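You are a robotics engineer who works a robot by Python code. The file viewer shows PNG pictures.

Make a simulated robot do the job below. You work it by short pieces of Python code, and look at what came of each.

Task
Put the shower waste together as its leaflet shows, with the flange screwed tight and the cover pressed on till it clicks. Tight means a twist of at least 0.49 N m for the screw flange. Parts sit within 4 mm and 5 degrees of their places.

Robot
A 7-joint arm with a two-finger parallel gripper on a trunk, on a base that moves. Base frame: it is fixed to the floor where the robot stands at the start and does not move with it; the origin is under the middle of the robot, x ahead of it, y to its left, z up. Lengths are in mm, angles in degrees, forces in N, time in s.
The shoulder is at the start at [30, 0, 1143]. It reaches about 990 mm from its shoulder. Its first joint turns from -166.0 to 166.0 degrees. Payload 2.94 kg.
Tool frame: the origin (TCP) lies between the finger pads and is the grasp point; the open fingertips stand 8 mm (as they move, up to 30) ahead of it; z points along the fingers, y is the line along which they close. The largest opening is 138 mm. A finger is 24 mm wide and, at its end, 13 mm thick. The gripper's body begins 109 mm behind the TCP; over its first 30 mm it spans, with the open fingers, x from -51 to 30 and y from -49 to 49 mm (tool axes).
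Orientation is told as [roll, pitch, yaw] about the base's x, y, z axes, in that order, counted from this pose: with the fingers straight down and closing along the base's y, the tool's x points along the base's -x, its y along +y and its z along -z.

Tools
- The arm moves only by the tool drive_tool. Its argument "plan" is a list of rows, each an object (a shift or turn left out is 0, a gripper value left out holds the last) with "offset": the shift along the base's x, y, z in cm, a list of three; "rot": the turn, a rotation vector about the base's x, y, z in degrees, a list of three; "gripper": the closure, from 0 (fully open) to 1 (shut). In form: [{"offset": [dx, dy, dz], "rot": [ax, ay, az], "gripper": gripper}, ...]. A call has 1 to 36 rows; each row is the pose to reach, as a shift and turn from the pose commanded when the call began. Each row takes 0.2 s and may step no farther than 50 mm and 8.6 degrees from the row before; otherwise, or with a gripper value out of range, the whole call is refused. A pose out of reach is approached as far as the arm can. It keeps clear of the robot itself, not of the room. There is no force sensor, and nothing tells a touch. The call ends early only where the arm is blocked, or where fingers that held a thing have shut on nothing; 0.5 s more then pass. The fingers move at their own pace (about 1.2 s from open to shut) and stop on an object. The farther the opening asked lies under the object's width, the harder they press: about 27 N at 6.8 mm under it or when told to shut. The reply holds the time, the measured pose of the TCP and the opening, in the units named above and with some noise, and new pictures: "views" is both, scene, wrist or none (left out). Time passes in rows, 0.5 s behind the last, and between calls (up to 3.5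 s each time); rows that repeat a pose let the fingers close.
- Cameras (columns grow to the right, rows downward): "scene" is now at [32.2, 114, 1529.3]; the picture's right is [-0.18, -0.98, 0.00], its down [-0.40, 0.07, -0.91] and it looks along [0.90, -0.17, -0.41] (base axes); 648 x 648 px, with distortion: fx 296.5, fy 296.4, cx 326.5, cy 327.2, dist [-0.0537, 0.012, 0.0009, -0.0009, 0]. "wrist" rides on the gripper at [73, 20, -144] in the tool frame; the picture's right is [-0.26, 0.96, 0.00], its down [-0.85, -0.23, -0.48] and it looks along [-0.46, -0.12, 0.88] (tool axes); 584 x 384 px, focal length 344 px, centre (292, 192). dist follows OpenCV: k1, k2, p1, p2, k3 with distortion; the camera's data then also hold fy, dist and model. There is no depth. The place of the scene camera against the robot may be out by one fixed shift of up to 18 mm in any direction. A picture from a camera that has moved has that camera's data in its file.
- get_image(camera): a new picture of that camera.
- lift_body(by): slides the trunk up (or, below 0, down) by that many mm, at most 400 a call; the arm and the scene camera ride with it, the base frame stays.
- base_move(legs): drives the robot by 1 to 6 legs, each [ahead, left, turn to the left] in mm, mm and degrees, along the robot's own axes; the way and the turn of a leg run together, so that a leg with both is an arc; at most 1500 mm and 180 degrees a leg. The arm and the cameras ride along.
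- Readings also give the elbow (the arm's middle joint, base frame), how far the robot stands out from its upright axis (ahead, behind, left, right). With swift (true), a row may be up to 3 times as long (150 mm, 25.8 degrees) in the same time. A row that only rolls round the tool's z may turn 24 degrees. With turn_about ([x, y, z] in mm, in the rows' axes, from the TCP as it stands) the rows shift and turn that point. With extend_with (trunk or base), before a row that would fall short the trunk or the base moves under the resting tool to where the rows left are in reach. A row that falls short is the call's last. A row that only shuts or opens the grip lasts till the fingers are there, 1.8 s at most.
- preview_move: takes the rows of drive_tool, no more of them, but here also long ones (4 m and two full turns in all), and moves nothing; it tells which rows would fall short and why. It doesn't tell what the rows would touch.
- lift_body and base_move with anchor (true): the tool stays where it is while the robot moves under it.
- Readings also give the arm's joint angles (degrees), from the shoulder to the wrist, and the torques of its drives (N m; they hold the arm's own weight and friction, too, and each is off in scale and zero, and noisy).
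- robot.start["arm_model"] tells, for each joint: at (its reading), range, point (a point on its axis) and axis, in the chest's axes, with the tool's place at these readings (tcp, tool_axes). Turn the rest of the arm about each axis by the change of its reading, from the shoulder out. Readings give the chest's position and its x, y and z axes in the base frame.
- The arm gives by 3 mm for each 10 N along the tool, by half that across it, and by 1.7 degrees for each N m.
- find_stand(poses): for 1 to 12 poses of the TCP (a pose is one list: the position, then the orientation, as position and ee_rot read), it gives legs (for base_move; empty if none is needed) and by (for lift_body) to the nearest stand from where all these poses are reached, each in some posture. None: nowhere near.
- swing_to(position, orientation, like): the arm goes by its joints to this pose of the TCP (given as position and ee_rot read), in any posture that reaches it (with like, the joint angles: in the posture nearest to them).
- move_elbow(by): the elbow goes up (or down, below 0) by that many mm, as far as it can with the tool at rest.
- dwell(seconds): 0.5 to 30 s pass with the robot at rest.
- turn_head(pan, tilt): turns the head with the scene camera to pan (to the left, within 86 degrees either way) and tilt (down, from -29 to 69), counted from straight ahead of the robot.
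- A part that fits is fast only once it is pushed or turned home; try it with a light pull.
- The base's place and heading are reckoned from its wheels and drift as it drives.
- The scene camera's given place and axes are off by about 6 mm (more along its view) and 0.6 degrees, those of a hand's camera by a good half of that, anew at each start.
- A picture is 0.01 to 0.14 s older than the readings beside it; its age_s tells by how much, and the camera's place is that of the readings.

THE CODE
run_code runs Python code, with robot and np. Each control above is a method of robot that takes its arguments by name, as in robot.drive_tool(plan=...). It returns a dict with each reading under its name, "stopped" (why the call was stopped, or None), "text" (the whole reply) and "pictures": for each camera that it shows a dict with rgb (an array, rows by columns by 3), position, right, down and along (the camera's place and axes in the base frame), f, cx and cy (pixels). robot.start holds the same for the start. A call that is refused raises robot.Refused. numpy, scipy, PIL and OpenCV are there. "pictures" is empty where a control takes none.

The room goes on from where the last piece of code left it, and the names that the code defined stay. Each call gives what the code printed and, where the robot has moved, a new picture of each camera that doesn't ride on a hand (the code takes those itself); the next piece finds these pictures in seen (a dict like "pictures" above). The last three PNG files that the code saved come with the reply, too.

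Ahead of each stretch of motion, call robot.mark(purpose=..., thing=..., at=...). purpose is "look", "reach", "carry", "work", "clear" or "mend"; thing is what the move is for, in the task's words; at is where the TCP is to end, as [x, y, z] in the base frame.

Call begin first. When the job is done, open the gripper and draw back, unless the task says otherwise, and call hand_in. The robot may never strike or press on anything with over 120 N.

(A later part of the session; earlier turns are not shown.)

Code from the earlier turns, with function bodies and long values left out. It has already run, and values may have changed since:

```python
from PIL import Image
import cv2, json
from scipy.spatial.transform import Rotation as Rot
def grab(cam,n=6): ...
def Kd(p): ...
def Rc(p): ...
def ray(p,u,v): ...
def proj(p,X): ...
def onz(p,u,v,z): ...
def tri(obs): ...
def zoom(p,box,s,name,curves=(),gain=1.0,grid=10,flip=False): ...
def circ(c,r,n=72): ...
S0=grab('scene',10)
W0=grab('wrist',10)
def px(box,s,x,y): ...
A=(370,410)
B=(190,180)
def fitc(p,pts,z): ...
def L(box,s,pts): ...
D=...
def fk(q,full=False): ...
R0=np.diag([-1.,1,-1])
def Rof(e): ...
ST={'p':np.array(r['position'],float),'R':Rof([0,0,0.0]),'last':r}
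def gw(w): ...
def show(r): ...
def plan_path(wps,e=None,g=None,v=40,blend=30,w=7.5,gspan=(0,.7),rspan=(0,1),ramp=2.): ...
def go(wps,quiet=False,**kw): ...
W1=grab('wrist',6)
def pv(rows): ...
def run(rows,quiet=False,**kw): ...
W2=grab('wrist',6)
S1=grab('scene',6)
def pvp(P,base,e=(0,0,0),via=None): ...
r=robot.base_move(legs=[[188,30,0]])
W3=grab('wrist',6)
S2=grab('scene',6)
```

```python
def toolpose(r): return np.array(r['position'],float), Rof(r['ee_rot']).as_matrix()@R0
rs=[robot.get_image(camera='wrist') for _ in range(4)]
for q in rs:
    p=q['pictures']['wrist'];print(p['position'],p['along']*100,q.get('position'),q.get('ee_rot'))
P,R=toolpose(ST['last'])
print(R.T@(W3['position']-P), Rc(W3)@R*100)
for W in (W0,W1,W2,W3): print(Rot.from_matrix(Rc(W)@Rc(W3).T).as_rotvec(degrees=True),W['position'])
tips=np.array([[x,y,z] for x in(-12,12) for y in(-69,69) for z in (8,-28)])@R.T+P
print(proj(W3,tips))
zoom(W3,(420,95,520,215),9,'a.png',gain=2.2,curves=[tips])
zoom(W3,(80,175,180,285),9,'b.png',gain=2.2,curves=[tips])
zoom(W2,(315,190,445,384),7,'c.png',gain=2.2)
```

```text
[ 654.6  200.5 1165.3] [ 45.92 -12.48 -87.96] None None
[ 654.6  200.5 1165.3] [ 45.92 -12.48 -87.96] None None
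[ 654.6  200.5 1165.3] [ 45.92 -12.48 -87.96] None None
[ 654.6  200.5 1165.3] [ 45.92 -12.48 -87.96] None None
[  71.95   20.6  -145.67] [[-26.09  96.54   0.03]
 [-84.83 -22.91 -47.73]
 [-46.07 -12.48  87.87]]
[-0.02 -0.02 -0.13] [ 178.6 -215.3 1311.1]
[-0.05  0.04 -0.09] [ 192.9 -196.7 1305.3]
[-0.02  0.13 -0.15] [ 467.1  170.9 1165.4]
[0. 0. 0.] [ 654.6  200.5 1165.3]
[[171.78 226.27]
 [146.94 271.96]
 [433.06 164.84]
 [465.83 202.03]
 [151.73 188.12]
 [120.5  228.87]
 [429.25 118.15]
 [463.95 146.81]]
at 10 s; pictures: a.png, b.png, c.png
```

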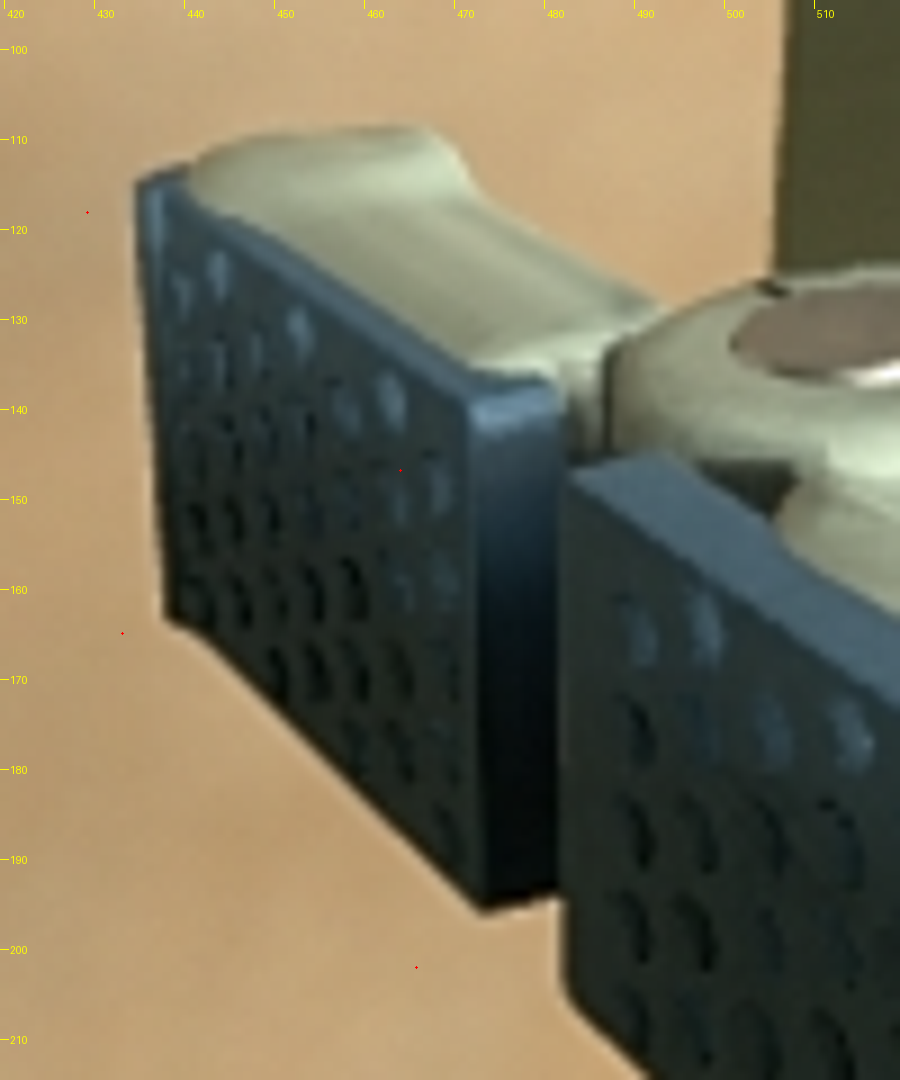

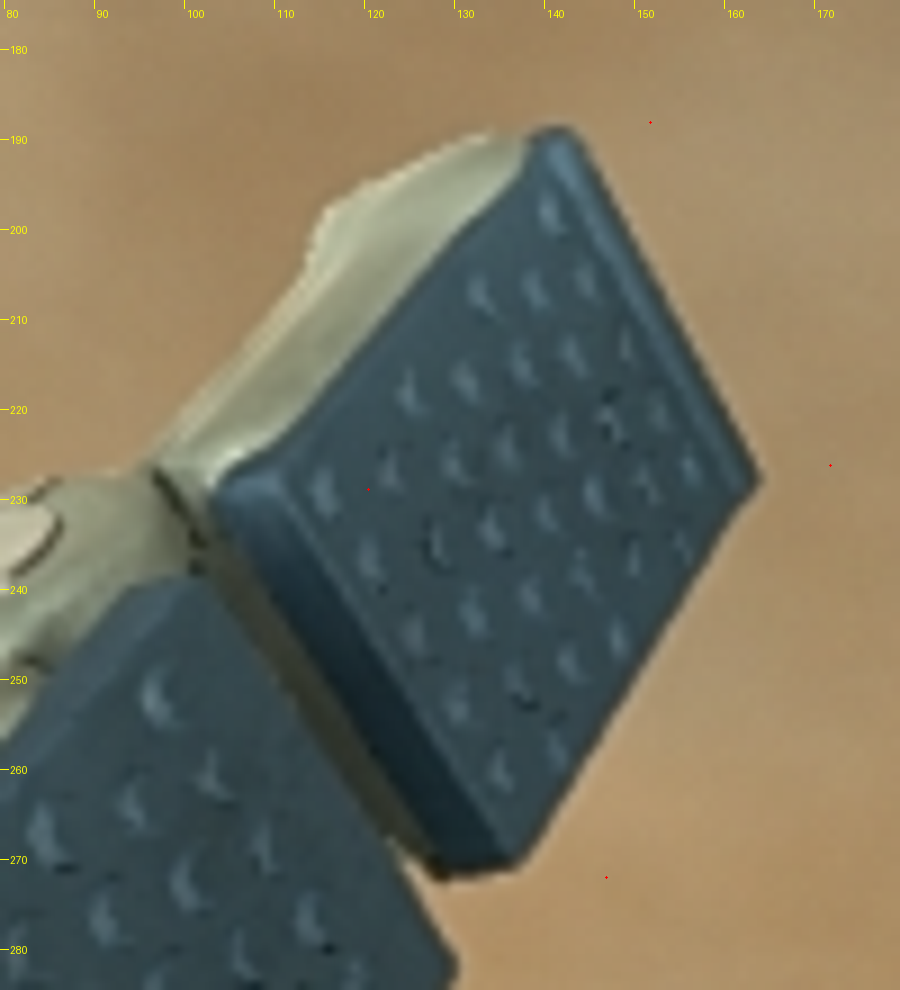

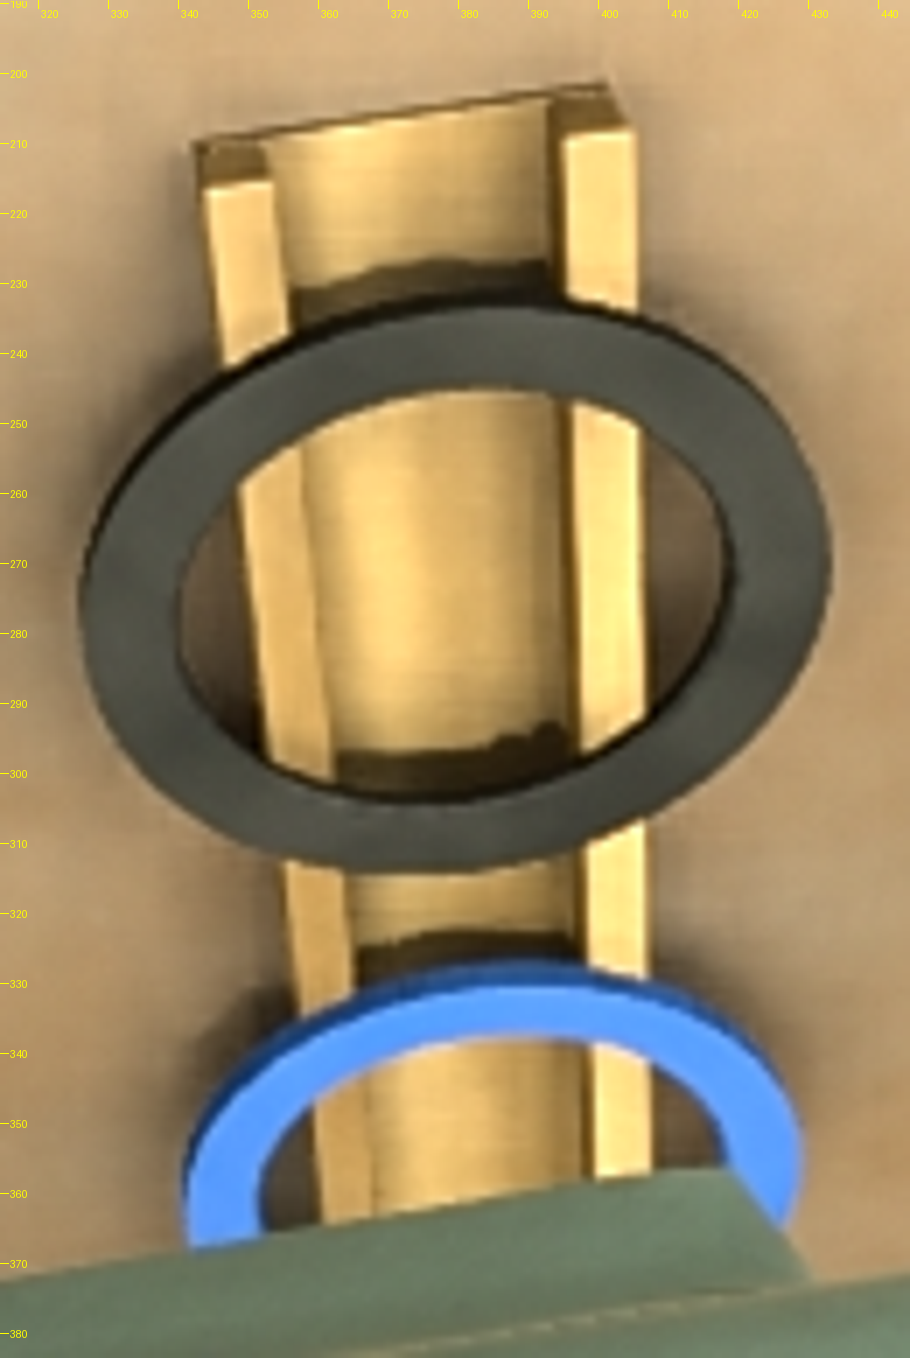

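```python
from scipy.ndimage import map_coordinates, gaussian_filter1d
CAMT=np.array([73.,20,-144]); CAMR=np.array([[-.2627,.9648,0],[-.8487,-.2311,-.4756],[-.459,-.125,.8797]]);U,_,V=np.linalg.svd(CAMR);CAMR=U@V
PAR={};PRI={};VIEWS={};OBS=[]
def par(n,v,s=None):
    PAR[n]=float(v)
    if s: PRI[n]=(float(v),s)
for i in range(3):
    par(f'wt{i}',0,[4,4,8][i]);par(f'wr{i}',0,.4);par(f'st{i}',0,[6,6,12][i]);par(f'sr{i}',0,.6);par(f'sb{i}',0,10);par(f'od{i}',0,[3,3,.3][i])
def addview(n,p,kind,epoch=1,cmd=None):
    p=dict(p);sg=.7
    if cmd is not None:
        R=cmd[1].as_matrix()@R0;pc=cmd[0]+R@CAMT;M=CAMR@R.T
        print(n,'reading-cmd',p['position']-pc,Rot.from_matrix(Rc(p).T@M).as_rotvec(degrees=True))
        p['position']=(p['position']+pc)/2;M=(M+Rc(p))/2;p['right'],p['down'],p['along']=M;sg=.5
    p['M']=Rc(p);VIEWS[n]=(p,kind,epoch)
    for i in range(3): par(f'{n}.t{i}',0,sg);par(f'{n}.r{i}',0,.08)
def v3(Q,n): return np.array([Q[n+'0'],Q[n+'1'],Q[n+'2']])
def rv(a): return cv2.Rodrigues(np.radians(a))[0]
def cam(n,Q=None):
    Q=Q or PAR
    if n=='T':
        p=dict(W0);p['position']=CAMT+CAMR.T@v3(Q,'wt');M=rv(v3(Q,'wr'))@CAMR
    else:
        p,k,ep=VIEWS[n];p=dict(p);M=p['M']
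        pos=p['position']+M.T@v3(Q,k+'t')+v3(Q,n+'.t')
        if k=='s': pos=pos+v3(Q,'sb')
        M=rv(v3(Q,k+'r')+v3(Q,n+'.r'))@M
        if ep==0:
            Z=rv(np.array([0,0,Q['od2']]));pos=Z@pos+[Q['od0'],Q['od1'],0];M=M@Z.T
        p['position']=pos
    p['right'],p['down'],p['along']=M;p['M']=M
    return p
def nrm(p,uv):
    K,d=Kd(p);return cv2.undistortPoints(np.array(uv,float).reshape(-1,1,2),K,d)[:,0]
def pj(p,X):
    c=(X-p['position'])@p['M'].T;return c[...,:2]/c[...,2:]
def cpar(c,Q=None):
    Q=Q or PAR;return np.array([Q[c[0]+'.x'],Q[c[0]+'.y'],Q[c[1]]]),Q[c[2]]
def edges(p,C,r,side,half=None,win=3.5,n=90,thr=6,rel=.5,mask=None,arc=None):
    # side +1: face lies inside the circle; half 'sil': only where the wall is hidden; 'wall': only where it shows
    t=np.linspace(0,2*np.pi,n,endpoint=False) if arc is None else np.radians(np.linspace(*arc,n));N=np.c_[np.cos(t),np.sin(t),0*t];X=C+r*N
    uv=proj(p,X);T=proj(p,X+.1*np.c_[-N[:,1],N[:,0],0*t])-uv;o=proj(p,X+.1*side*N)-uv
    nn=np.c_[T[:,1],-T[:,0]];nn/=np.linalg.norm(nn,axis=1)[:,None];nn*=np.sign((nn*o).sum(1))[:,None]
    vis=((p['position']-X)*N).sum(1)*side>0
    s=np.arange(-win,win+.01,.1);out=[];H,Wd=p['rgb'].shape[:2]
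    for i in range(n):
        if half=='sil' and vis[i] or half=='wall' and not vis[i]: continue
        u,v=uv[i]
        if not(win+1<u<Wd-win-2 and win+1<v<H-win-2): continue
        if mask is not None and mask[int(v),int(u)]: continue
        q=uv[i]+s[:,None]*nn[i]
        pr=np.stack([map_coordinates(p['rgb'][...,c],[q[:,1],q[:,0]],order=1) for c in range(3)],1)
        g=np.linalg.norm(gaussian_filter1d(pr,5,axis=0,order=1,mode='nearest'),axis=1)*10
        k=[j for j in range(4,len(s)-4) if g[j]>=g[j-1] and g[j]>g[j+1] and g[j]>max(thr,rel*g.max())]
        if k: out.append(q[k[0] if half!='wall' else k[-1]])
    return np.array(out).reshape(-1,2)
def cres(p,xy,C,r):
    w=np.c_[xy,np.ones(len(xy))]@p['M'];X=p['position']+w*((C[2]-p['position'][2])/w[:,2])[:,None]
    N=X-C;N/=np.linalg.norm(N,axis=1)[:,None];Y=C+r*N;a=pj(p,Y)
    T=pj(p,Y+.1*np.c_[-N[:,1],N[:,0],N[:,2]])-a;T/=np.linalg.norm(T,axis=1)[:,None]
    d=xy-a;return (d[:,0]*T[:,1]-d[:,1]*T[:,0])*p['f']
def ores(o,Q,cams):
    p=cams[o['v']]
    if 'c' in o: return cres(p,o['xy'],*cpar(o['c'],Q))
    X=np.array([Q[k] if isinstance(k,str) else (k[0]*Q[k[1]] if isinstance(k,tuple) else k) for k in o['X']])
    return (pj(p,X)-o['xy'][0])*p['f']
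def solve(free=None,verbose=False):
    names=[k for k in PAR if free is None or any(k.startswith(f) for f in free)]
    def dep(o):
        s=set()
        if 'c' in o: s|={o['c'][0]+'.x',o['c'][0]+'.y',o['c'][1],o['c'][2]}
        else: s|={k if isinstance(k,str) else k[1] for k in o['X'] if isinstance(k,(str,tuple))}
        pre=['wt','wr'] if o['v']=='T' else [VIEWS[o['v']][1]+'t',VIEWS[o['v']][1]+'r',VIEWS[o['v']][1]+'b',o['v']+'.t',o['v']+'.r']+(['od'] if VIEWS[o['v']][2]==0 else [])
        return [k for k in s|{a+str(i) for a in pre for i in range(3)} if k in names]
    ix={k:i for i,k in enumerate(names)};obs=[(o,dep(o)) for o in OBS];obs=[a for a in obs if a[1]]
    for it in range(8):
        H=np.eye(len(names))*1e-4;b=np.zeros(len(names));cache={}
        def cm(v,k,Q):
            if (v,k) not in cache: cache[(v,k)]={v:cam(v,Q)}
            return cache[(v,k)]
        for o,d in obs:
            r0=ores(o,PAR,cm(o['v'],None,PAR));J=[]
            for k in d:
                Q=dict(PAR);Q[k]+=1e-3;J.append((ores(o,Q,cm(o['v'],k,Q))-r0)/1e-3)
            J=np.array(J).T;sc=(2,1,.6,.4,.4,.4,.4,.4)[it]
            w=(1/(1+(r0/sc)**2)/max(1,len(r0)/10) if 'c' in o else np.ones(2))/o['s']**2
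            I=[ix[k] for k in d];H[np.ix_(I,I)]+=J.T@(J*w[:,None]);b[I]+=J.T@(w*r0);o['res']=r0
        for k,(v,s) in PRI.items():
            if k in ix: H[ix[k],ix[k]]+=1/s**2;b[ix[k]]+=(PAR[k]-v)/s**2
        dx=np.linalg.solve(H,-b)
        for k in names: PAR[k]+=dx[ix[k]]
    SIG.update(zip(names,np.sqrt(np.diag(np.linalg.inv(H)))))
    if verbose: print([(o['v'],o['c'][1:] if 'c' in o else o['X'][0],len(o['res']),round(float(np.median(abs(o['res']))),2)) for o,d in obs])
SIG={}
def rep(*pre): print('  '.join(f'{k}={PAR[k]:.2f}±{SIG.get(k,0):.1f}' for k in PAR if any(k.startswith(a) for a in pre)))
def addc(v,c,side,half=None,s=.3,**kw):
    OBS[:]=[o for o in OBS if not(o['v']==v and o.get('c')==c)]
    p=cam(v)
    if 'rgb' in kw: p['rgb']=kw.pop('rgb')
    uv=edges(p,*cpar(c),side,half,**kw)
    if len(uv)>5: OBS.append(dict(v=v,c=c,uv=uv,xy=nrm(p,uv),s=s))
def addcm(v,c,uv,s=.6):
    OBS[:]=[o for o in OBS if not(o['v']==v and o.get('c')==c)]
    OBS.append(dict(v=v,c=c,uv=np.array(uv),xy=nrm(cam(v),uv),s=s))
def addp(v,X,uv,s=.5): OBS.append(dict(v=v,X=X,uv=np.array([uv]),xy=nrm(cam(v),[uv]),s=s))
def pt(n,obs,s=.5):
    if n+'.x' not in PAR:
        X,_=tri([(cam(v),*uv) for v,uv in obs.items()])
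        for a,x in zip('xyz',X): par(n+'.'+a,x)
    for v,uv in obs.items(): addp(v,[n+'.x',n+'.y',n+'.z'],uv,s)
for n,p,k,e in [('W0',W0,'w',0),('W1',W1,'w',0),('W2',W2,'w',0),('W3',W3,'w',1),('S0',S0,'s',0),('S1',S1,'s',0),('S2',S2,'s',1)]: addview(n,p,k,e)
par('tipw',12,1);par('tipy',69.05,.5)
addp('T',[(1,'tipw'),(1,'tipy'),8],px((420,95),9,135,182));addp('T',[(-1,'tipw'),(1,'tipy'),8],px((420,95),9,165,620))
addp('T',[(1,'tipw'),(-1,'tipy'),8],px((80,175),9,572,122));addp('T',[(-1,'tipw'),(-1,'tipy'),8],px((80,175),9,765,482))
for n,(x,y,z,ro,ri) in dict(body=(527,-227,948,57,41),wh=(625,-22,882,85,42),bk=(738,199,878,57,41.5),bl=(880,186,878,56,41),ye=(461,-55,940,33.4,30),gr=(538,-412,928,31.5,29)).items():
    par(n+'.x',x);par(n+'.y',y);par(n+'.z',z);par(n+'.ro',ro);par(n+'.ri',ri)
O=lambda n:(n,n+'.z',n+'.ro');I=lambda n:(n,n+'.z',n+'.ri')
for k,v,c in [('bodyS','S0',O('body')),('bodyW','W0',O('body')),('bodyinW','W0',I('body')),('whiteS','S0',O('wh')),('whiteinS','S0',I('wh')),('whiteW','W0',O('wh')),('whiteinW','W0',I('wh')),('blackS','S0',O('bk')),('blackinS','S0',I('bk')),('blueS','S0',O('bl')),('blueinS','S0',I('bl')),('yelS','S0',O('ye')),('yelW','W0',O('ye')),('grS','S0',O('gr')),('grW','W0',O('gr'))]: addcm(v,c,D[k][1])
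Z=(0,0)
addcm('W3',O('bk'),L(Z,2,[(485,228),(622,90),(758,220),(622,359)]));addcm('W3',O('bl'),L(Z,2,[(553,500),(662,407),(768,488),(660,581)]))
addcm('W2',O('bk'),L((315,190),7,[(80,610),(490,305),(832,565),(420,874)]));addcm('W2',O('wh'),L(Z,2,[(114,435),(260,321),(465,485),(330,605)]))
pt('scL',{'S0':px(A,8,287,729),'W0':px(B,7,1319,185)});pt('scR',{'S0':px(A,8,684,662),'W0':px(B,7,721,302)})
pt('r1',{'W2':px((315,190),7,205,189),'W3':px(Z,2,512,42)},.7);pt('r2',{'W2':px((315,190),7,635,130),'W3':px(Z,2,669,12)},.7)
solve(verbose=True);rep('wt','wr','st','sr','sb','od','tip');rep('body','wh','bk','bl','ye','gr','sc','r1','r2')
```

```text
[('T', (1, 'tipw'), 2, 0.17), ('T', (-1, 'tipw'), 2, 0.1), ('T', (1, 'tipw'), 2, 0.15), ('T', (-1, 'tipw'), 2, 0.05), ('S0', ('body.z', 'body.ro'), 6, 0.24), ('W0', ('body.z', 'body.ro'), 6, 0.28), ('W0', ('body.z', 'body.ri'), 4, 0.13), ('S0', ('wh.z', 'wh.ro'), 4, 0.21), ('S0', ('wh.z', 'wh.ri'), 4, 0.04), ('W0', ('wh.z', 'wh.ro'), 6, 0.08), ('W0', ('wh.z', 'wh.ri'), 4, 0.18), ('S0', ('bk.z', 'bk.ro'), 4, 0.02), ('S0', ('bk.z', 'bk.ri'), 4, 0.06), ('S0', ('bl.z', 'bl.ro'), 4, 0.11), ('S0', ('bl.z', 'bl.ri'), 4, 0.14), ('S0', ('ye.z', 'ye.ro'), 4, 0.04), ('W0', ('ye.z', 'ye.ro'), 5, 0.05), ('S0', ('gr.z', 'gr.ro'), 4, 0.17), ('W0', ('gr.z', 'gr.ro'), 4, 0.11), ('W3', ('bk.z', 'bk.ro'), 4, 0.07), ('W3', ('bl.z', 'bl.ro'), 4, 0.28), ('W2', ('bk.z', 'bk.ro'), 4, 0.16), ('W2', ('wh.z', 'wh.ro'), 4, 0.17), ('S0', 'scL.x', 2, 0.05), ('W0', 'scL.x', 2, 0.04), ('S0', 'scR.x', 2, 0.05), ('W0', 'scR.x', 2, 0.04), ('W2', 'r1.x', 2, 0.06), ('W3', 'r1.x', 2, 0.05), ('W2', 'r2.x', 2, 0.25), ('W3', 'r2.x', 2, 0.19)]
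wt0=1.43±0.6  wr0=0.08±0.2  st0=0.11±5.4  sr0=-0.14±0.3  sb0=6.46±7.5  od0=-0.58±2.5  wt1=1.59±0.6  wr1=-0.15±0.2  st1=-0.61±5.3  sr1=-0.01±0.3  sb1=-1.52±6.7  od1=-0.66±2.3  wt2=6.51±1.2  wr2=0.07±0.1  st2=9.36±7.9  sr2=0.04±0.2  sb2=-1.10±6.6  od2=-0.01±0.2  tipw=11.96±0.2  tipy=69.13±0.5
body.x=530.35±4.2  body.y=-226.89±1.6  body.z=945.58±3.5  body.ro=57.41±0.6  body.ri=40.98±0.6  wh.x=630.12±2.7  wh.y=-22.70±1.5  wh.z=881.52±1.9  wh.ro=85.04±0.4  wh.ri=42.14±0.5  bk.x=743.96±1.6  bk.y=194.03±1.0  bk.z=876.77±3.8  bk.ro=57.11±0.7  bk.ri=42.40±1.1  bl.x=884.67±5.0  bl.y=180.99±1.2  bl.z=875.50±6.1  bl.ro=55.78±1.2  bl.ri=40.93±1.3  ye.x=463.42±3.4  ye.y=-56.93±1.8  ye.z=941.21±2.9  ye.ro=33.04±0.4  ye.ri=30.00±100.0  gr.x=548.49±6.8  gr.y=-414.62±4.0  gr.z=920.12±6.7  gr.ro=31.99±0.7  gr.ri=29.00±100.0  scL.x=468.57±3.7  scL.y=-160.13±1.8  scL.z=868.41±3.8  scR.x=465.68±4.5  scR.y=-290.27±2.2  scR.z=866.06±5.4  r1.x=662.18±1.2  r1.y=171.81±1.0  r1.z=871.20±4.1  r2.x=667.69±1.2  r2.y=231.03±1.1  r2.z=872.26±4.1
at 10 s; pictures: none, as the robot has not moved
```

```python
def poly(ps):
    m=np.zeros((384,584),np.uint8)
    for q in ps: cv2.fillPoly(m,[(np.array(q)/2).astype(np.int32)],1)
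    return cv2.dilate(m,np.ones((9,9),np.uint8))>0
BOT=[(500,768),(838,712),(862,745),(1168,695),(1168,768)]
MOPEN=poly([[(0,605),(60,603),(120,520),(112,480),(190,452),(235,395),(288,377),(330,455),(278,542),(262,565),(178,708),(150,710),(170,768),(0,768)],[(868,228),(935,217),(985,255),(1090,255),(1090,320),(1168,360),(1168,768),(1003,720),(1003,660),(1063,520),(875,328)],BOT])
for rnd in range(2):
    for v,names in dict(W0='body wh ye gr',W1='body wh ye gr',W2='wh bk bl',W3='wh bk bl',S0='body wh bk bl',S1='bk',S2='bk bl').items():
        m=MOPEN if v[0]=='W' else None;wn=3 if v[0]=='W' else 2
        for n in names.split():
            h='sil' if n in('bk','bl','ye','gr') or v[0]=='S' else None
            addc(v,O(n),1,h,mask=m,win=wn,rel=.7)
            if n not in('ye','gr'): addc(v,I(n),-1,h,mask=m,win=wn,rel=.7)
    solve()
for n,t in dict(bk=3,bl=3,wh=6).items():
    par(n+'.zb',PAR[n+'.z']-t)
    for v in (['W2','W3'] if n!='wh' else ['W2','W3','W0','W1']):
        addc(v,(n,n+'.zb',n+'.ro'),1,'wall',mask=MOPEN,win=2,rel=.3);addc(v,(n,n+'.zb',n+'.ri'),-1,'wall',mask=MOPEN,win=2,rel=.3)
solve(verbose=True);rep('wt','wr','od','tip');rep('body','wh','bk','bl','ye','gr','sc','r1','r2')
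cc=lambda c,n=72:circ(*cpar(c),n)
zoom(cam('W3'),(230,30,400,300),5,'a.png',gain=1.6,curves=[cc(O('bk')),cc(I('bk')),cc(O('bl')),cc(I('bl'))])
zoom(cam('S2'),(400,125,560,305),8,'b.png',gain=1.5,grid=0)
```

```text
[('T', (1, 'tipw'), 2, 0.22), ('T', (-1, 'tipw'), 2, 0.07), ('T', (1, 'tipw'), 2, 0.2), ('T', (-1, 'tipw'), 2, 0.0), ('S0', ('ye.z', 'ye.ro'), 4, 0.96), ('S0', ('gr.z', 'gr.ro'), 4, 1.14), ('S0', 'scL.x', 2, 0.0), ('W0', 'scL.x', 2, 0.0), ('S0', 'scR.x', 2, 0.1), ('W0', 'scR.x', 2, 0.07), ('W2', 'r1.x', 2, 0.12), ('W3', 'r1.x', 2, 0.09), ('W2', 'r2.x', 2, 0.18), ('W3', 'r2.x', 2, 0.14), ('W0', ('body.z', 'body.ro'), 90, 0.14), ('W0', ('body.z', 'body.ri'), 90, 0.18), ('W0', ('wh.z', 'wh.ro'), 57, 0.16), ('W0', ('wh.z', 'wh.ri'), 90, 0.26), ('W0', ('ye.z', 'ye.ro'), 27, 0.3), ('W0', ('gr.z', 'gr.ro'), 45, 0.09), ('W1', ('body.z', 'body.ro'), 90, 0.17), ('W1', ('body.z', 'body.ri'), 90, 0.24), ('W1', ('wh.z', 'wh.ro'), 66, 0.16), ('W1', ('wh.z', 'wh.ri'), 90, 0.23), ('W1', ('ye.z', 'ye.ro'), 32, 0.24), ('W1', ('gr.z', 'gr.ro'), 45, 0.08), ('W2', ('wh.z', 'wh.ro'), 72, 0.19), ('W2', ('wh.z', 'wh.ri'), 40, 0.17), ('W2', ('bk.z', 'bk.ro'), 51, 0.12), ('W2', ('bk.z', 'bk.ri'), 40, 0.24), ('W2', ('bl.z', 'bl.ri'), 41, 0.16), ('W3', ('wh.z', 'wh.ro'), 33, 0.14), ('W3', ('wh.z', 'wh.ri'), 39, 0.23), ('W3', ('bk.z', 'bk.ro'), 66, 0.1), ('W3', ('bk.z', 'bk.ri'), 30, 0.15), ('W3', ('bl.z', 'bl.ro'), 52, 0.12), ('W3', ('bl.z', 'bl.ri'), 40, 0.12), ('S0', ('body.z', 'body.ro'), 48, 0.1), ('S0', ('body.z', 'body.ri'), 43, 0.1), ('S0', ('wh.z', 'wh.ro'), 49, 0.09), ('S0', ('wh.z', 'wh.ri'), 43, 0.07), ('S0', ('bk.z', 'bk.ro'), 47, 0.1), ('S0', ('bk.z', 'bk.ri'), 40, 0.25), ('S0', ('bl.z', 'bl.ro'), 47, 0.14), ('S0', ('bl.z', 'bl.ri'), 43, 0.16), ('S1', ('bk.z', 'bk.ro'), 47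, 0.1), ('S1', ('bk.z', 'bk.ri'), 34, 0.17), ('S2', ('bk.z', 'bk.ro'), 48, 0.08), ('S2', ('bk.z', 'bk.ri'), 42, 0.17), ('S2', ('bl.z', 'bl.ro'), 47, 0.06), ('S2', ('bl.z', 'bl.ri'), 43, 0.1), ('W2', ('bk.zb', 'bk.ro'), 39, 0.13), ('W2', ('bk.zb', 'bk.ri'), 49, 0.21), ('W3', ('bk.zb', 'bk.ro'), 24, 0.1), ('W3', ('bk.zb', 'bk.ri'), 60, 0.24), ('W2', ('bl.zb', 'bl.ro'), 41, 0.23), ('W3', ('bl.zb', 'bl.ro'), 38, 0.27), ('W3', ('bl.zb', 'bl.ri'), 50, 0.82), ('W2', ('wh.zb', 'wh.ro'), 35, 0.16), ('W2', ('wh.zb', 'wh.ri'), 19, 0.1), ('W3', ('wh.zb', 'wh.ro'), 21, 0.11), ('W3', ('wh.zb', 'wh.ri'), 10, 0.21), ('W0', ('wh.zb', 'wh.ro'), 29, 0.27), ('W0', ('wh.zb', 'wh.ri'), 47, 0.17), ('W1', ('wh.zb', 'wh.ro'), 32, 0.19), ('W1', ('wh.zb', 'wh.ri'), 47, 0.23)]
wt0=1.39±0.3  wr0=-0.00±0.1  od0=1.29±1.1  wt1=1.82±0.3  wr1=-0.16±0.1  od1=-1.66±1.4  wt2=6.59±1.2  wr2=0.05±0.1  od2=0.13±0.1  tipw=11.95±0.2  tipy=69.10±0.5
body.x=533.58±1.6  body.y=-227.42±1.1  body.z=944.69±1.6  body.ro=57.90±0.2  body.ri=41.01±0.2  wh.x=632.09±1.0  wh.y=-22.68±0.9  wh.z=881.19±1.4  wh.ro=84.92±0.2  wh.ri=41.99±0.1  bk.x=743.74±0.9  bk.y=194.14±0.8  bk.z=877.65±1.4  bk.ro=57.01±0.2  bk.ri=41.99±0.1  bl.x=882.92±1.2  bl.y=180.95±0.8  bl.z=877.84±1.5  bl.ro=54.90±0.2  bl.ri=42.54±0.2  ye.x=464.65±1.8  ye.y=-57.66±1.2  ye.z=936.39±2.1  ye.ro=33.74±0.6  ye.ri=30.00±100.0  gr.x=561.15±4.5  gr.y=-420.79±2.9  gr.z=909.65±4.8  gr.ro=28.85±0.4  gr.ri=29.00±100.0  scL.x=470.66±2.2  scL.y=-160.58±1.2  scL.z=868.59±3.1  scR.x=467.43±2.8  scR.y=-290.48±1.7  scR.z=867.04±4.0  r1.x=661.88±1.0  r1.y=172.30±0.8  r1.z=872.48±2.0  r2.x=667.40±1.0  r2.y=231.23±0.9  r2.z=873.27±2.0  bk.zb=873.97±1.4  bl.zb=873.09±1.5  wh.zb=873.70±1.4
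at 10 s; pictures: a.png, b.png
```

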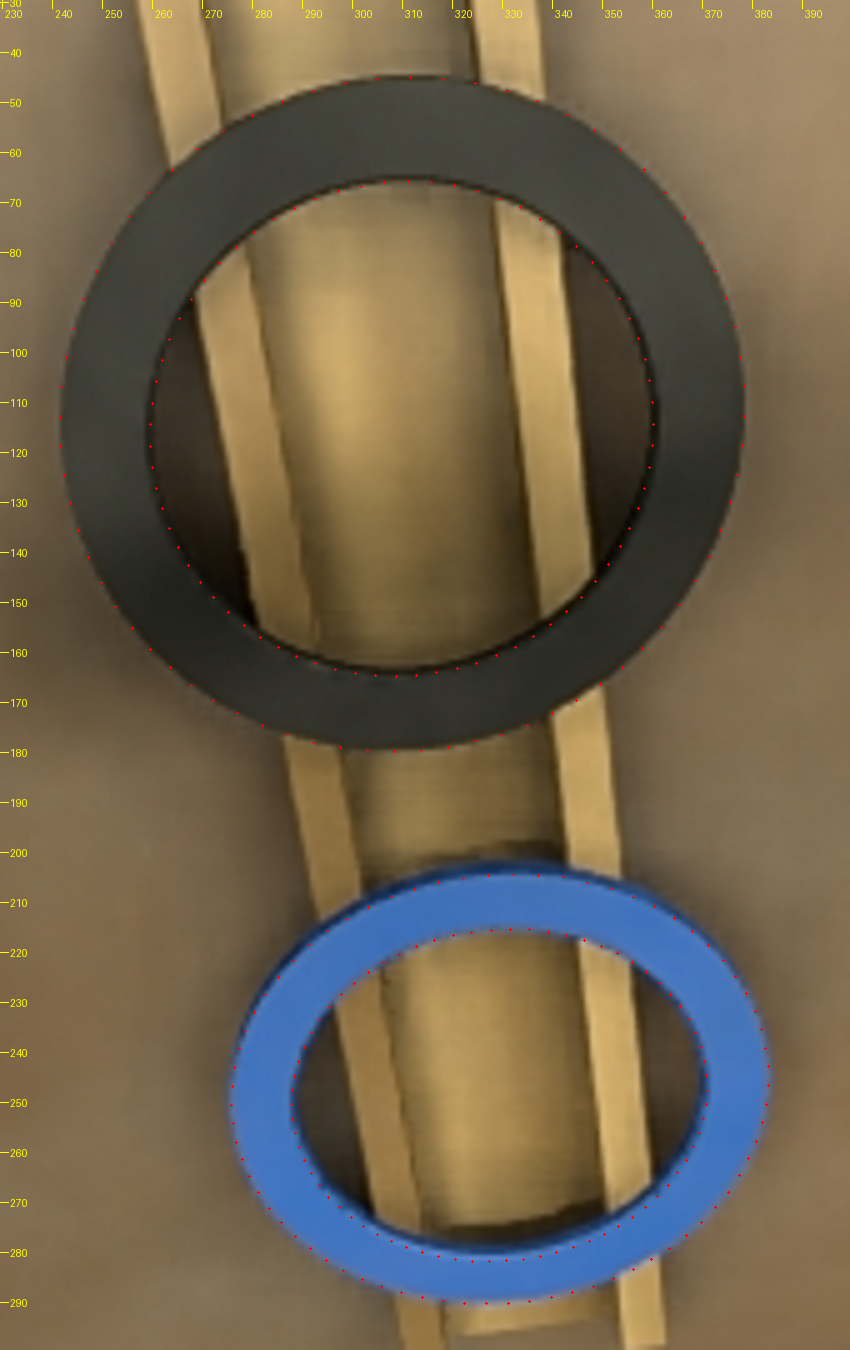

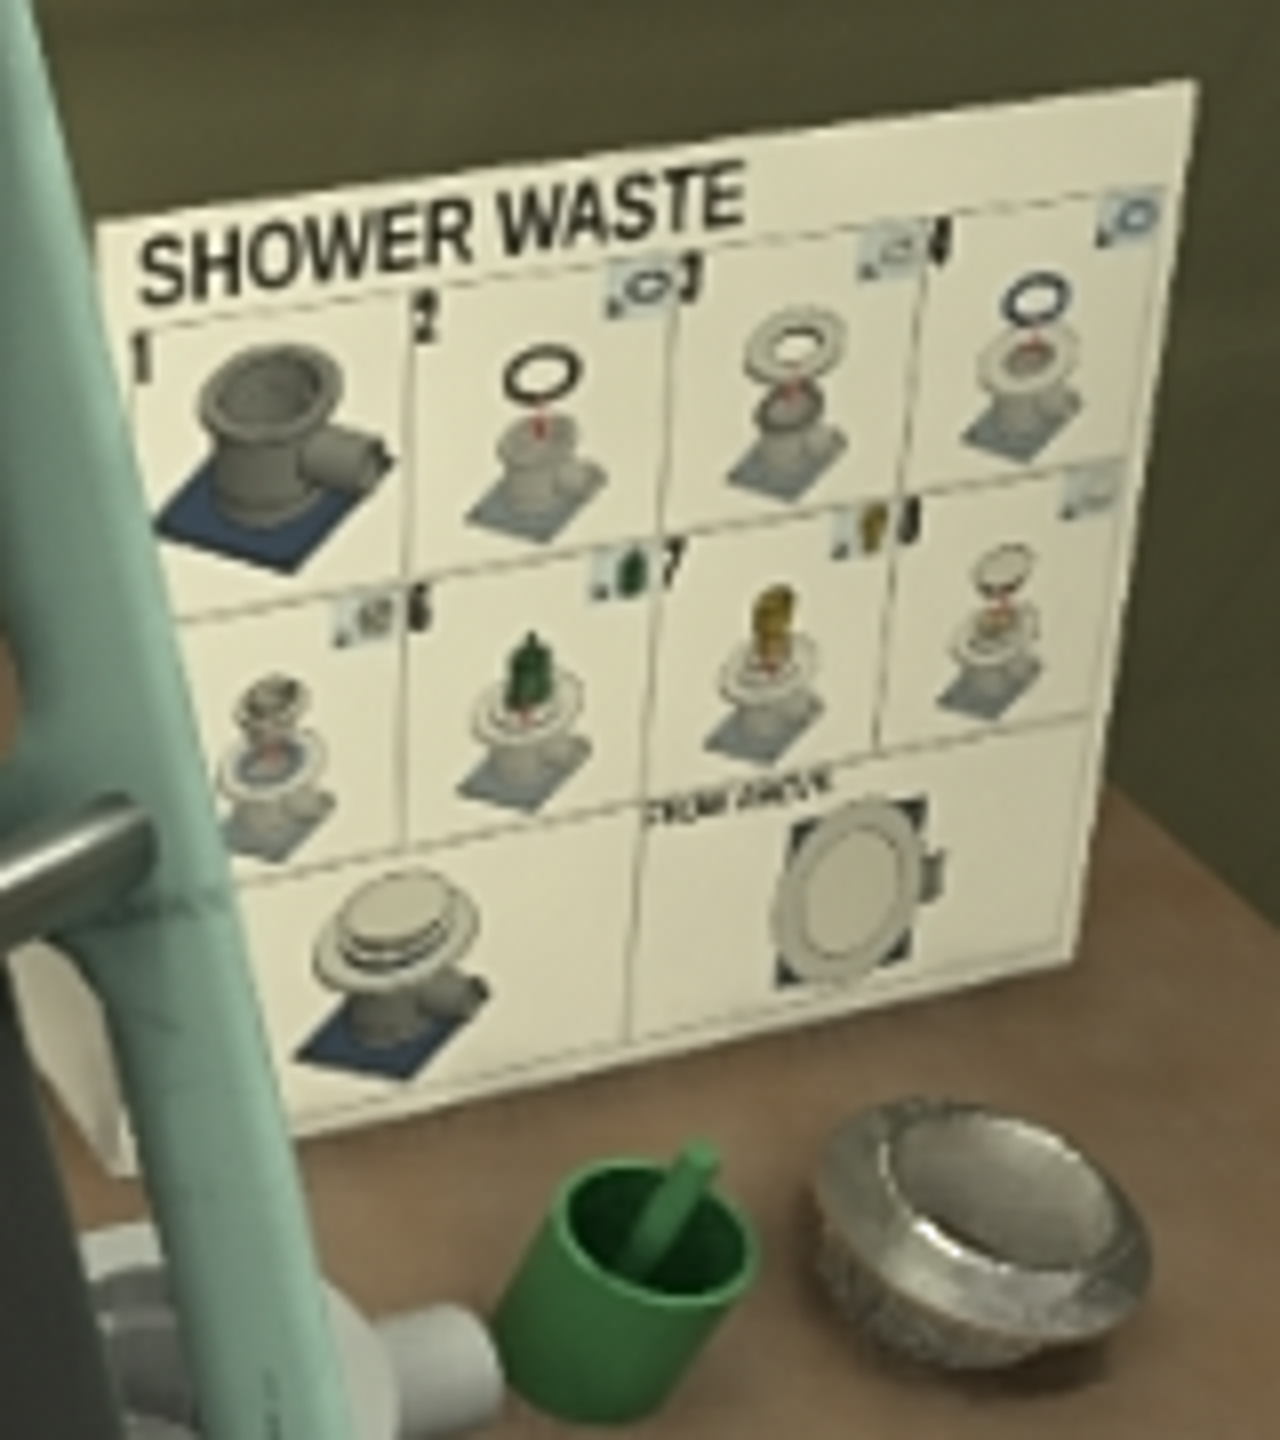

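```python
OBS[:]=[o for o in OBS if not('c' in o and o['c'][0] in('ye','gr'))]
for k,v,c in [('yelS','S0',O('ye')),('yelW','W0',O('ye')),('grS','S0',O('gr')),('grW','W0',O('gr'))]: addcm(v,c,D[k][1])
ST['p']=np.array([727.2,180.2,1020.3]);ST['R']=Rof([0,0,0])
robot.mark(purpose='reach',thing='black seal ring',at=[744,194,890])
r=go([[743.7,194.1,960],[743.7,194.1,912]],g=gw(127))
def snap(n,k=6):
    p=grab('wrist',k);addview(n,p,'w',1,(ST['p'].copy(),ST['R']));return p
W4=snap('W4')
zoom(cam('W4'),(0,0,584,384),2.5,'a.png',gain=1.6,curves=[cc(O('bk')),cc(I('bk')),cc(O('bl')),cc(I('bl'))],grid=50)
```

```text
{'stopped': None, 'time_s': 11.3, 'position': [744.1, 194.6, 912.4], 'ee_rot': [0.0, 0.2, 0.0], 'gripper_width': 126.8, 'joint angles': [-13.6, 42.0, 5.3, 89.4, -4.7, 48.9, 20.7], 'joint torques': [-0.35, -17.73, 0.57, -6.11, -0.03, -0.09, -0.05], 'elbow': [475.1, 96.6, 1389.3], 'robot x, y, heading': [190.7, 29.6, 0.0], 'chest position': [187.7, 29.0, 1143.0], 'head pan, tilt': [-20.0, 56.0]}
{"joints allow a turn about the tool's z of": [190.0, -230.0]}
cmd [743.7 194.1 912. ] [0. 0. 0.]
W4 reading-cmd [ 0.7  1.4 -0.8] [0.01 0.06 0.07]
at 11 s; pictures: scene, a.png
```

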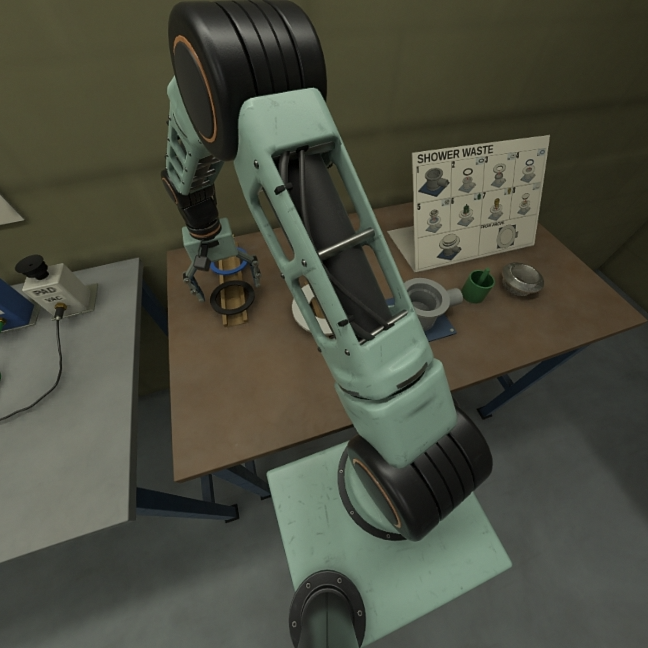

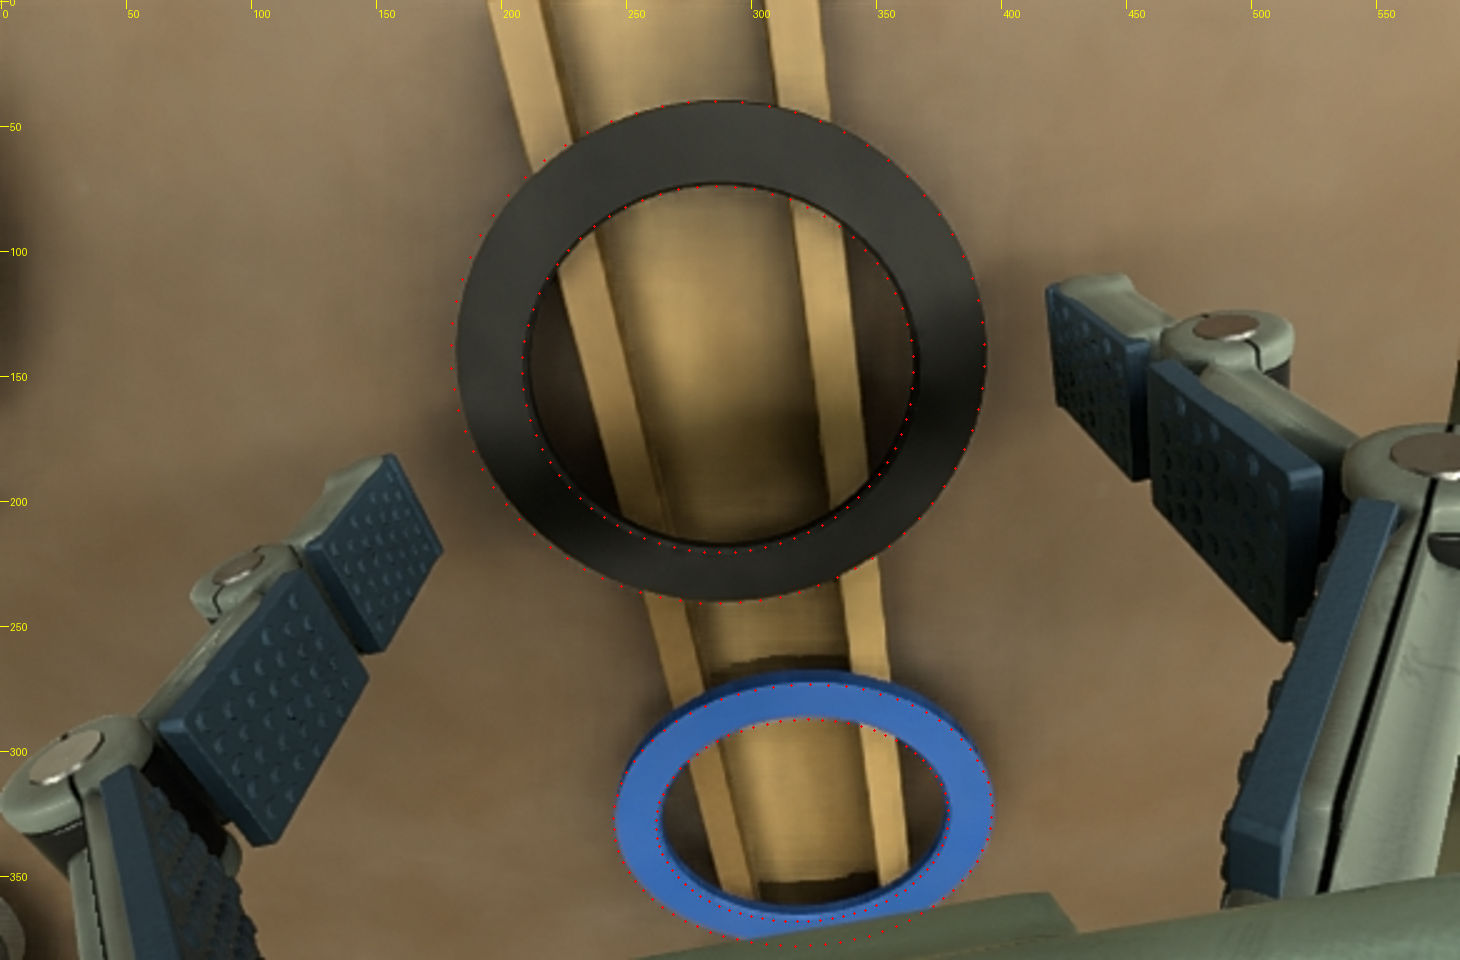

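```python
MB=poly([BOT])
for rnd in range(2):
    for n in('bk','bl'):
        addc('W4',O(n),1,'sil',mask=MB,rel=.7);addc('W4',I(n),-1,'sil',mask=MB,rel=.7)
    solve()
addc('W4',('bl','bl.zb','bl.ro'),1,'wall',mask=MB,win=2,rel=.3);addc('W4',('bk','bk.zb','bk.ri'),-1,'wall',mask=MB,win=2,rel=.3)
solve();rep('wt','wr','W4.t');rep('bk','bl','wh','body')
def tipzoom(p,w,z,name='t.png'):
    T=cam('T');ims=[];org=[]
    for sy in(-1,1):
        c=proj(T,[0,sy*w/2,z])[0];b=(int(c[0])-35,int(c[1])-35,int(c[0])+35,int(c[1])+35);org.append(b)
        T['rgb']=p['rgb'];zoom(T,b,10,'/tmp/_t.jpg',gain=2.2,curves=[[[x,sy*w/2,zz] for x in(-12,12) for zz in(z-2,z,z+2)]]);ims.append(np.array(Image.open('/tmp/_t.jpg')))
    Image.fromarray(np.hstack(ims)).save(name);return org
def tipyz(uv,x):
    T=cam('T');w=ray(T,*uv);return T['position']+w*(x-T['position'][0])/w[0]
print(tipzoom(W4,126.8,12.5))
for uv,x in [((1046,287),12),((1057,405),-12),((393,453),12),((444,551),-12)]: print(tipyz(px(Z,2.5,*uv),x))
def intool(v,X):
    p=cam(v);T=cam('T');return T['position']+T['M'].T@(p['M']@(np.array(X)-p['position']))
print('ring in tool',intool('W4',cpar(O('bk'))[0]))
```

```text
wt0=1.29±0.3  wr0=-0.10±0.1  wt1=2.09±0.3  wr1=-0.18±0.1  wt2=6.60±1.2  wr2=0.04±0.1  W4.t0=-0.09±0.4  W4.t1=-0.20±0.4  W4.t2=0.40±0.4
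body.x=533.50±1.4  body.y=-227.46±1.0  body.z=943.76±1.6  body.ro=57.95±0.2  body.ri=41.06±0.2  wh.x=632.02±0.8  wh.y=-22.46±0.7  wh.z=880.24±1.3  wh.ro=84.99±0.2  wh.ri=42.00±0.1  bk.x=743.89±0.7  bk.y=194.66±0.5  bk.z=876.67±1.3  bk.ro=57.09±0.2  bk.ri=42.05±0.1  bl.x=883.16±1.0  bl.y=181.40±0.5  bl.z=876.81±1.3  bl.ro=55.03±0.2  bl.ri=42.57±0.2  bk.zb=872.94±1.3  bl.zb=872.07±1.3  wh.zb=872.75±1.3
[(132, 166, 202, 236), (385, 104, 455, 174)]
[12.   63.69 13.07]
[-12.    63.74  13.58]
[ 12.   -64.04  13.54]
[-12.   -63.92  13.72]
ring in tool [-0.07 -0.07 35.25]
at 11 s; pictures: t.png
```

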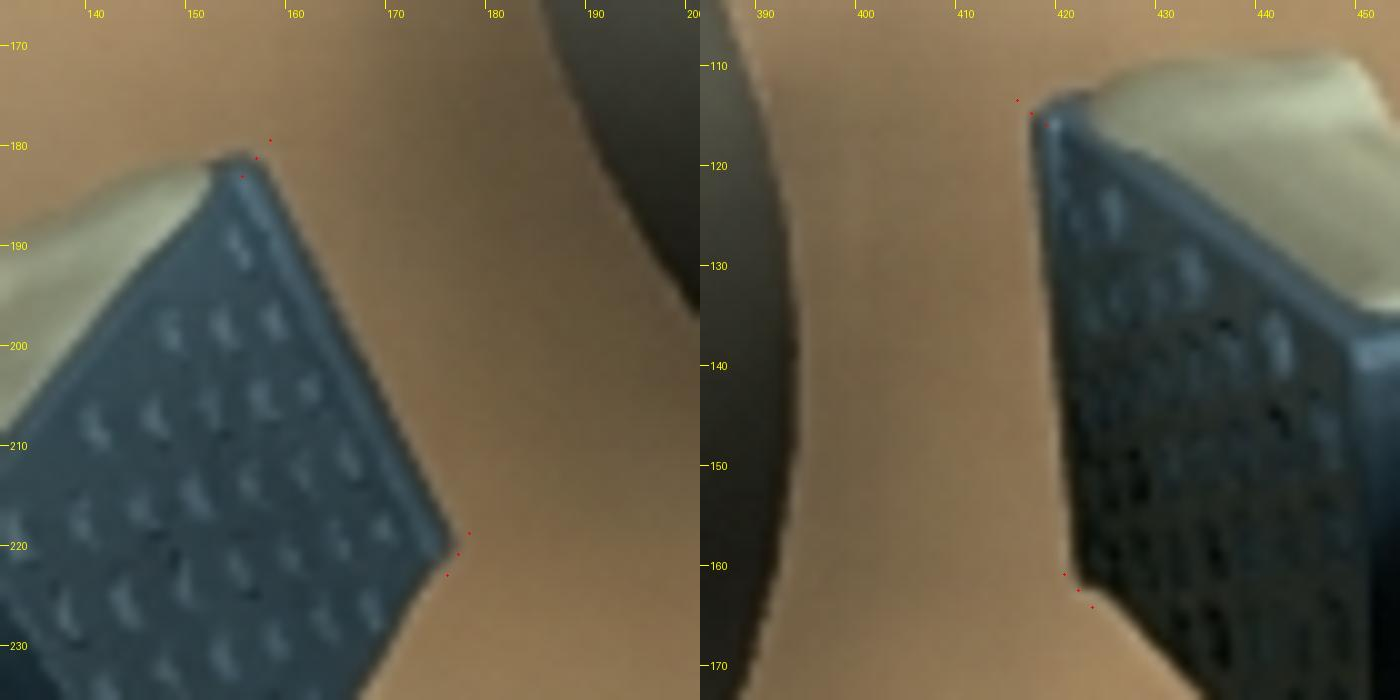

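```python
def ext(w): return 30.2-(78-np.sqrt(78**2-(w/2-14.5)**2))
def grip_rows(rows,g,n=1):
    for _ in range(n): rows.append({'offset':rows[-1]['offset'] if rows else [0,0,0],'rot':rows[-1]['rot'] if rows else [0,0,0],'gripper':g})
    return rows
r=run(grip_rows(plan_path([ST['p']+[0,0,-22]],v=15),gw(107)))
W5=snap('W5')
zoom(cam('W5'),(0,0,584,384),2.5,'a.png',gain=1.8,curves=[cc(O('bk')),cc(I('bk')),cc(O('bl')),cc(I('bl'))],grid=50)
w=r['gripper_width'];print(ext(w),tipzoom(W5,w,ext(w)))
```

```text
{'stopped': None, 'time_s': 13.0, 'position': [743.7, 195.4, 889.3], 'ee_rot': [-0.1, 0.1, 0.0], 'gripper_width': 113.3, 'joint angles': [-13.9, 44.2, 5.0, 89.6, -5.0, 46.5, 20.9], 'joint torques': [-0.32, -17.7, 0.75, -5.86, 0.03, 0.04, -0.04], 'elbow': [484.9, 100.0, 1377.8], 'robot x, y, heading': [190.7, 29.6, 0.0], 'chest position': [187.8, 29.0, 1143.0], 'head pan, tilt': [-20.0, 56.0]}
{"joints allow a turn about the tool's z of": [190.0, -230.0]}
cmd [743.7 194.1 890. ] [0. 0. 0.]
W5 reading-cmd [ 2.1  1.6 -1.8] [-0.13  0.1   0.07]
17.830614045580898 [(147, 158, 217, 228), (367, 104, 437, 174)]
at 13 s; pictures: scene, a.png, t.png
```

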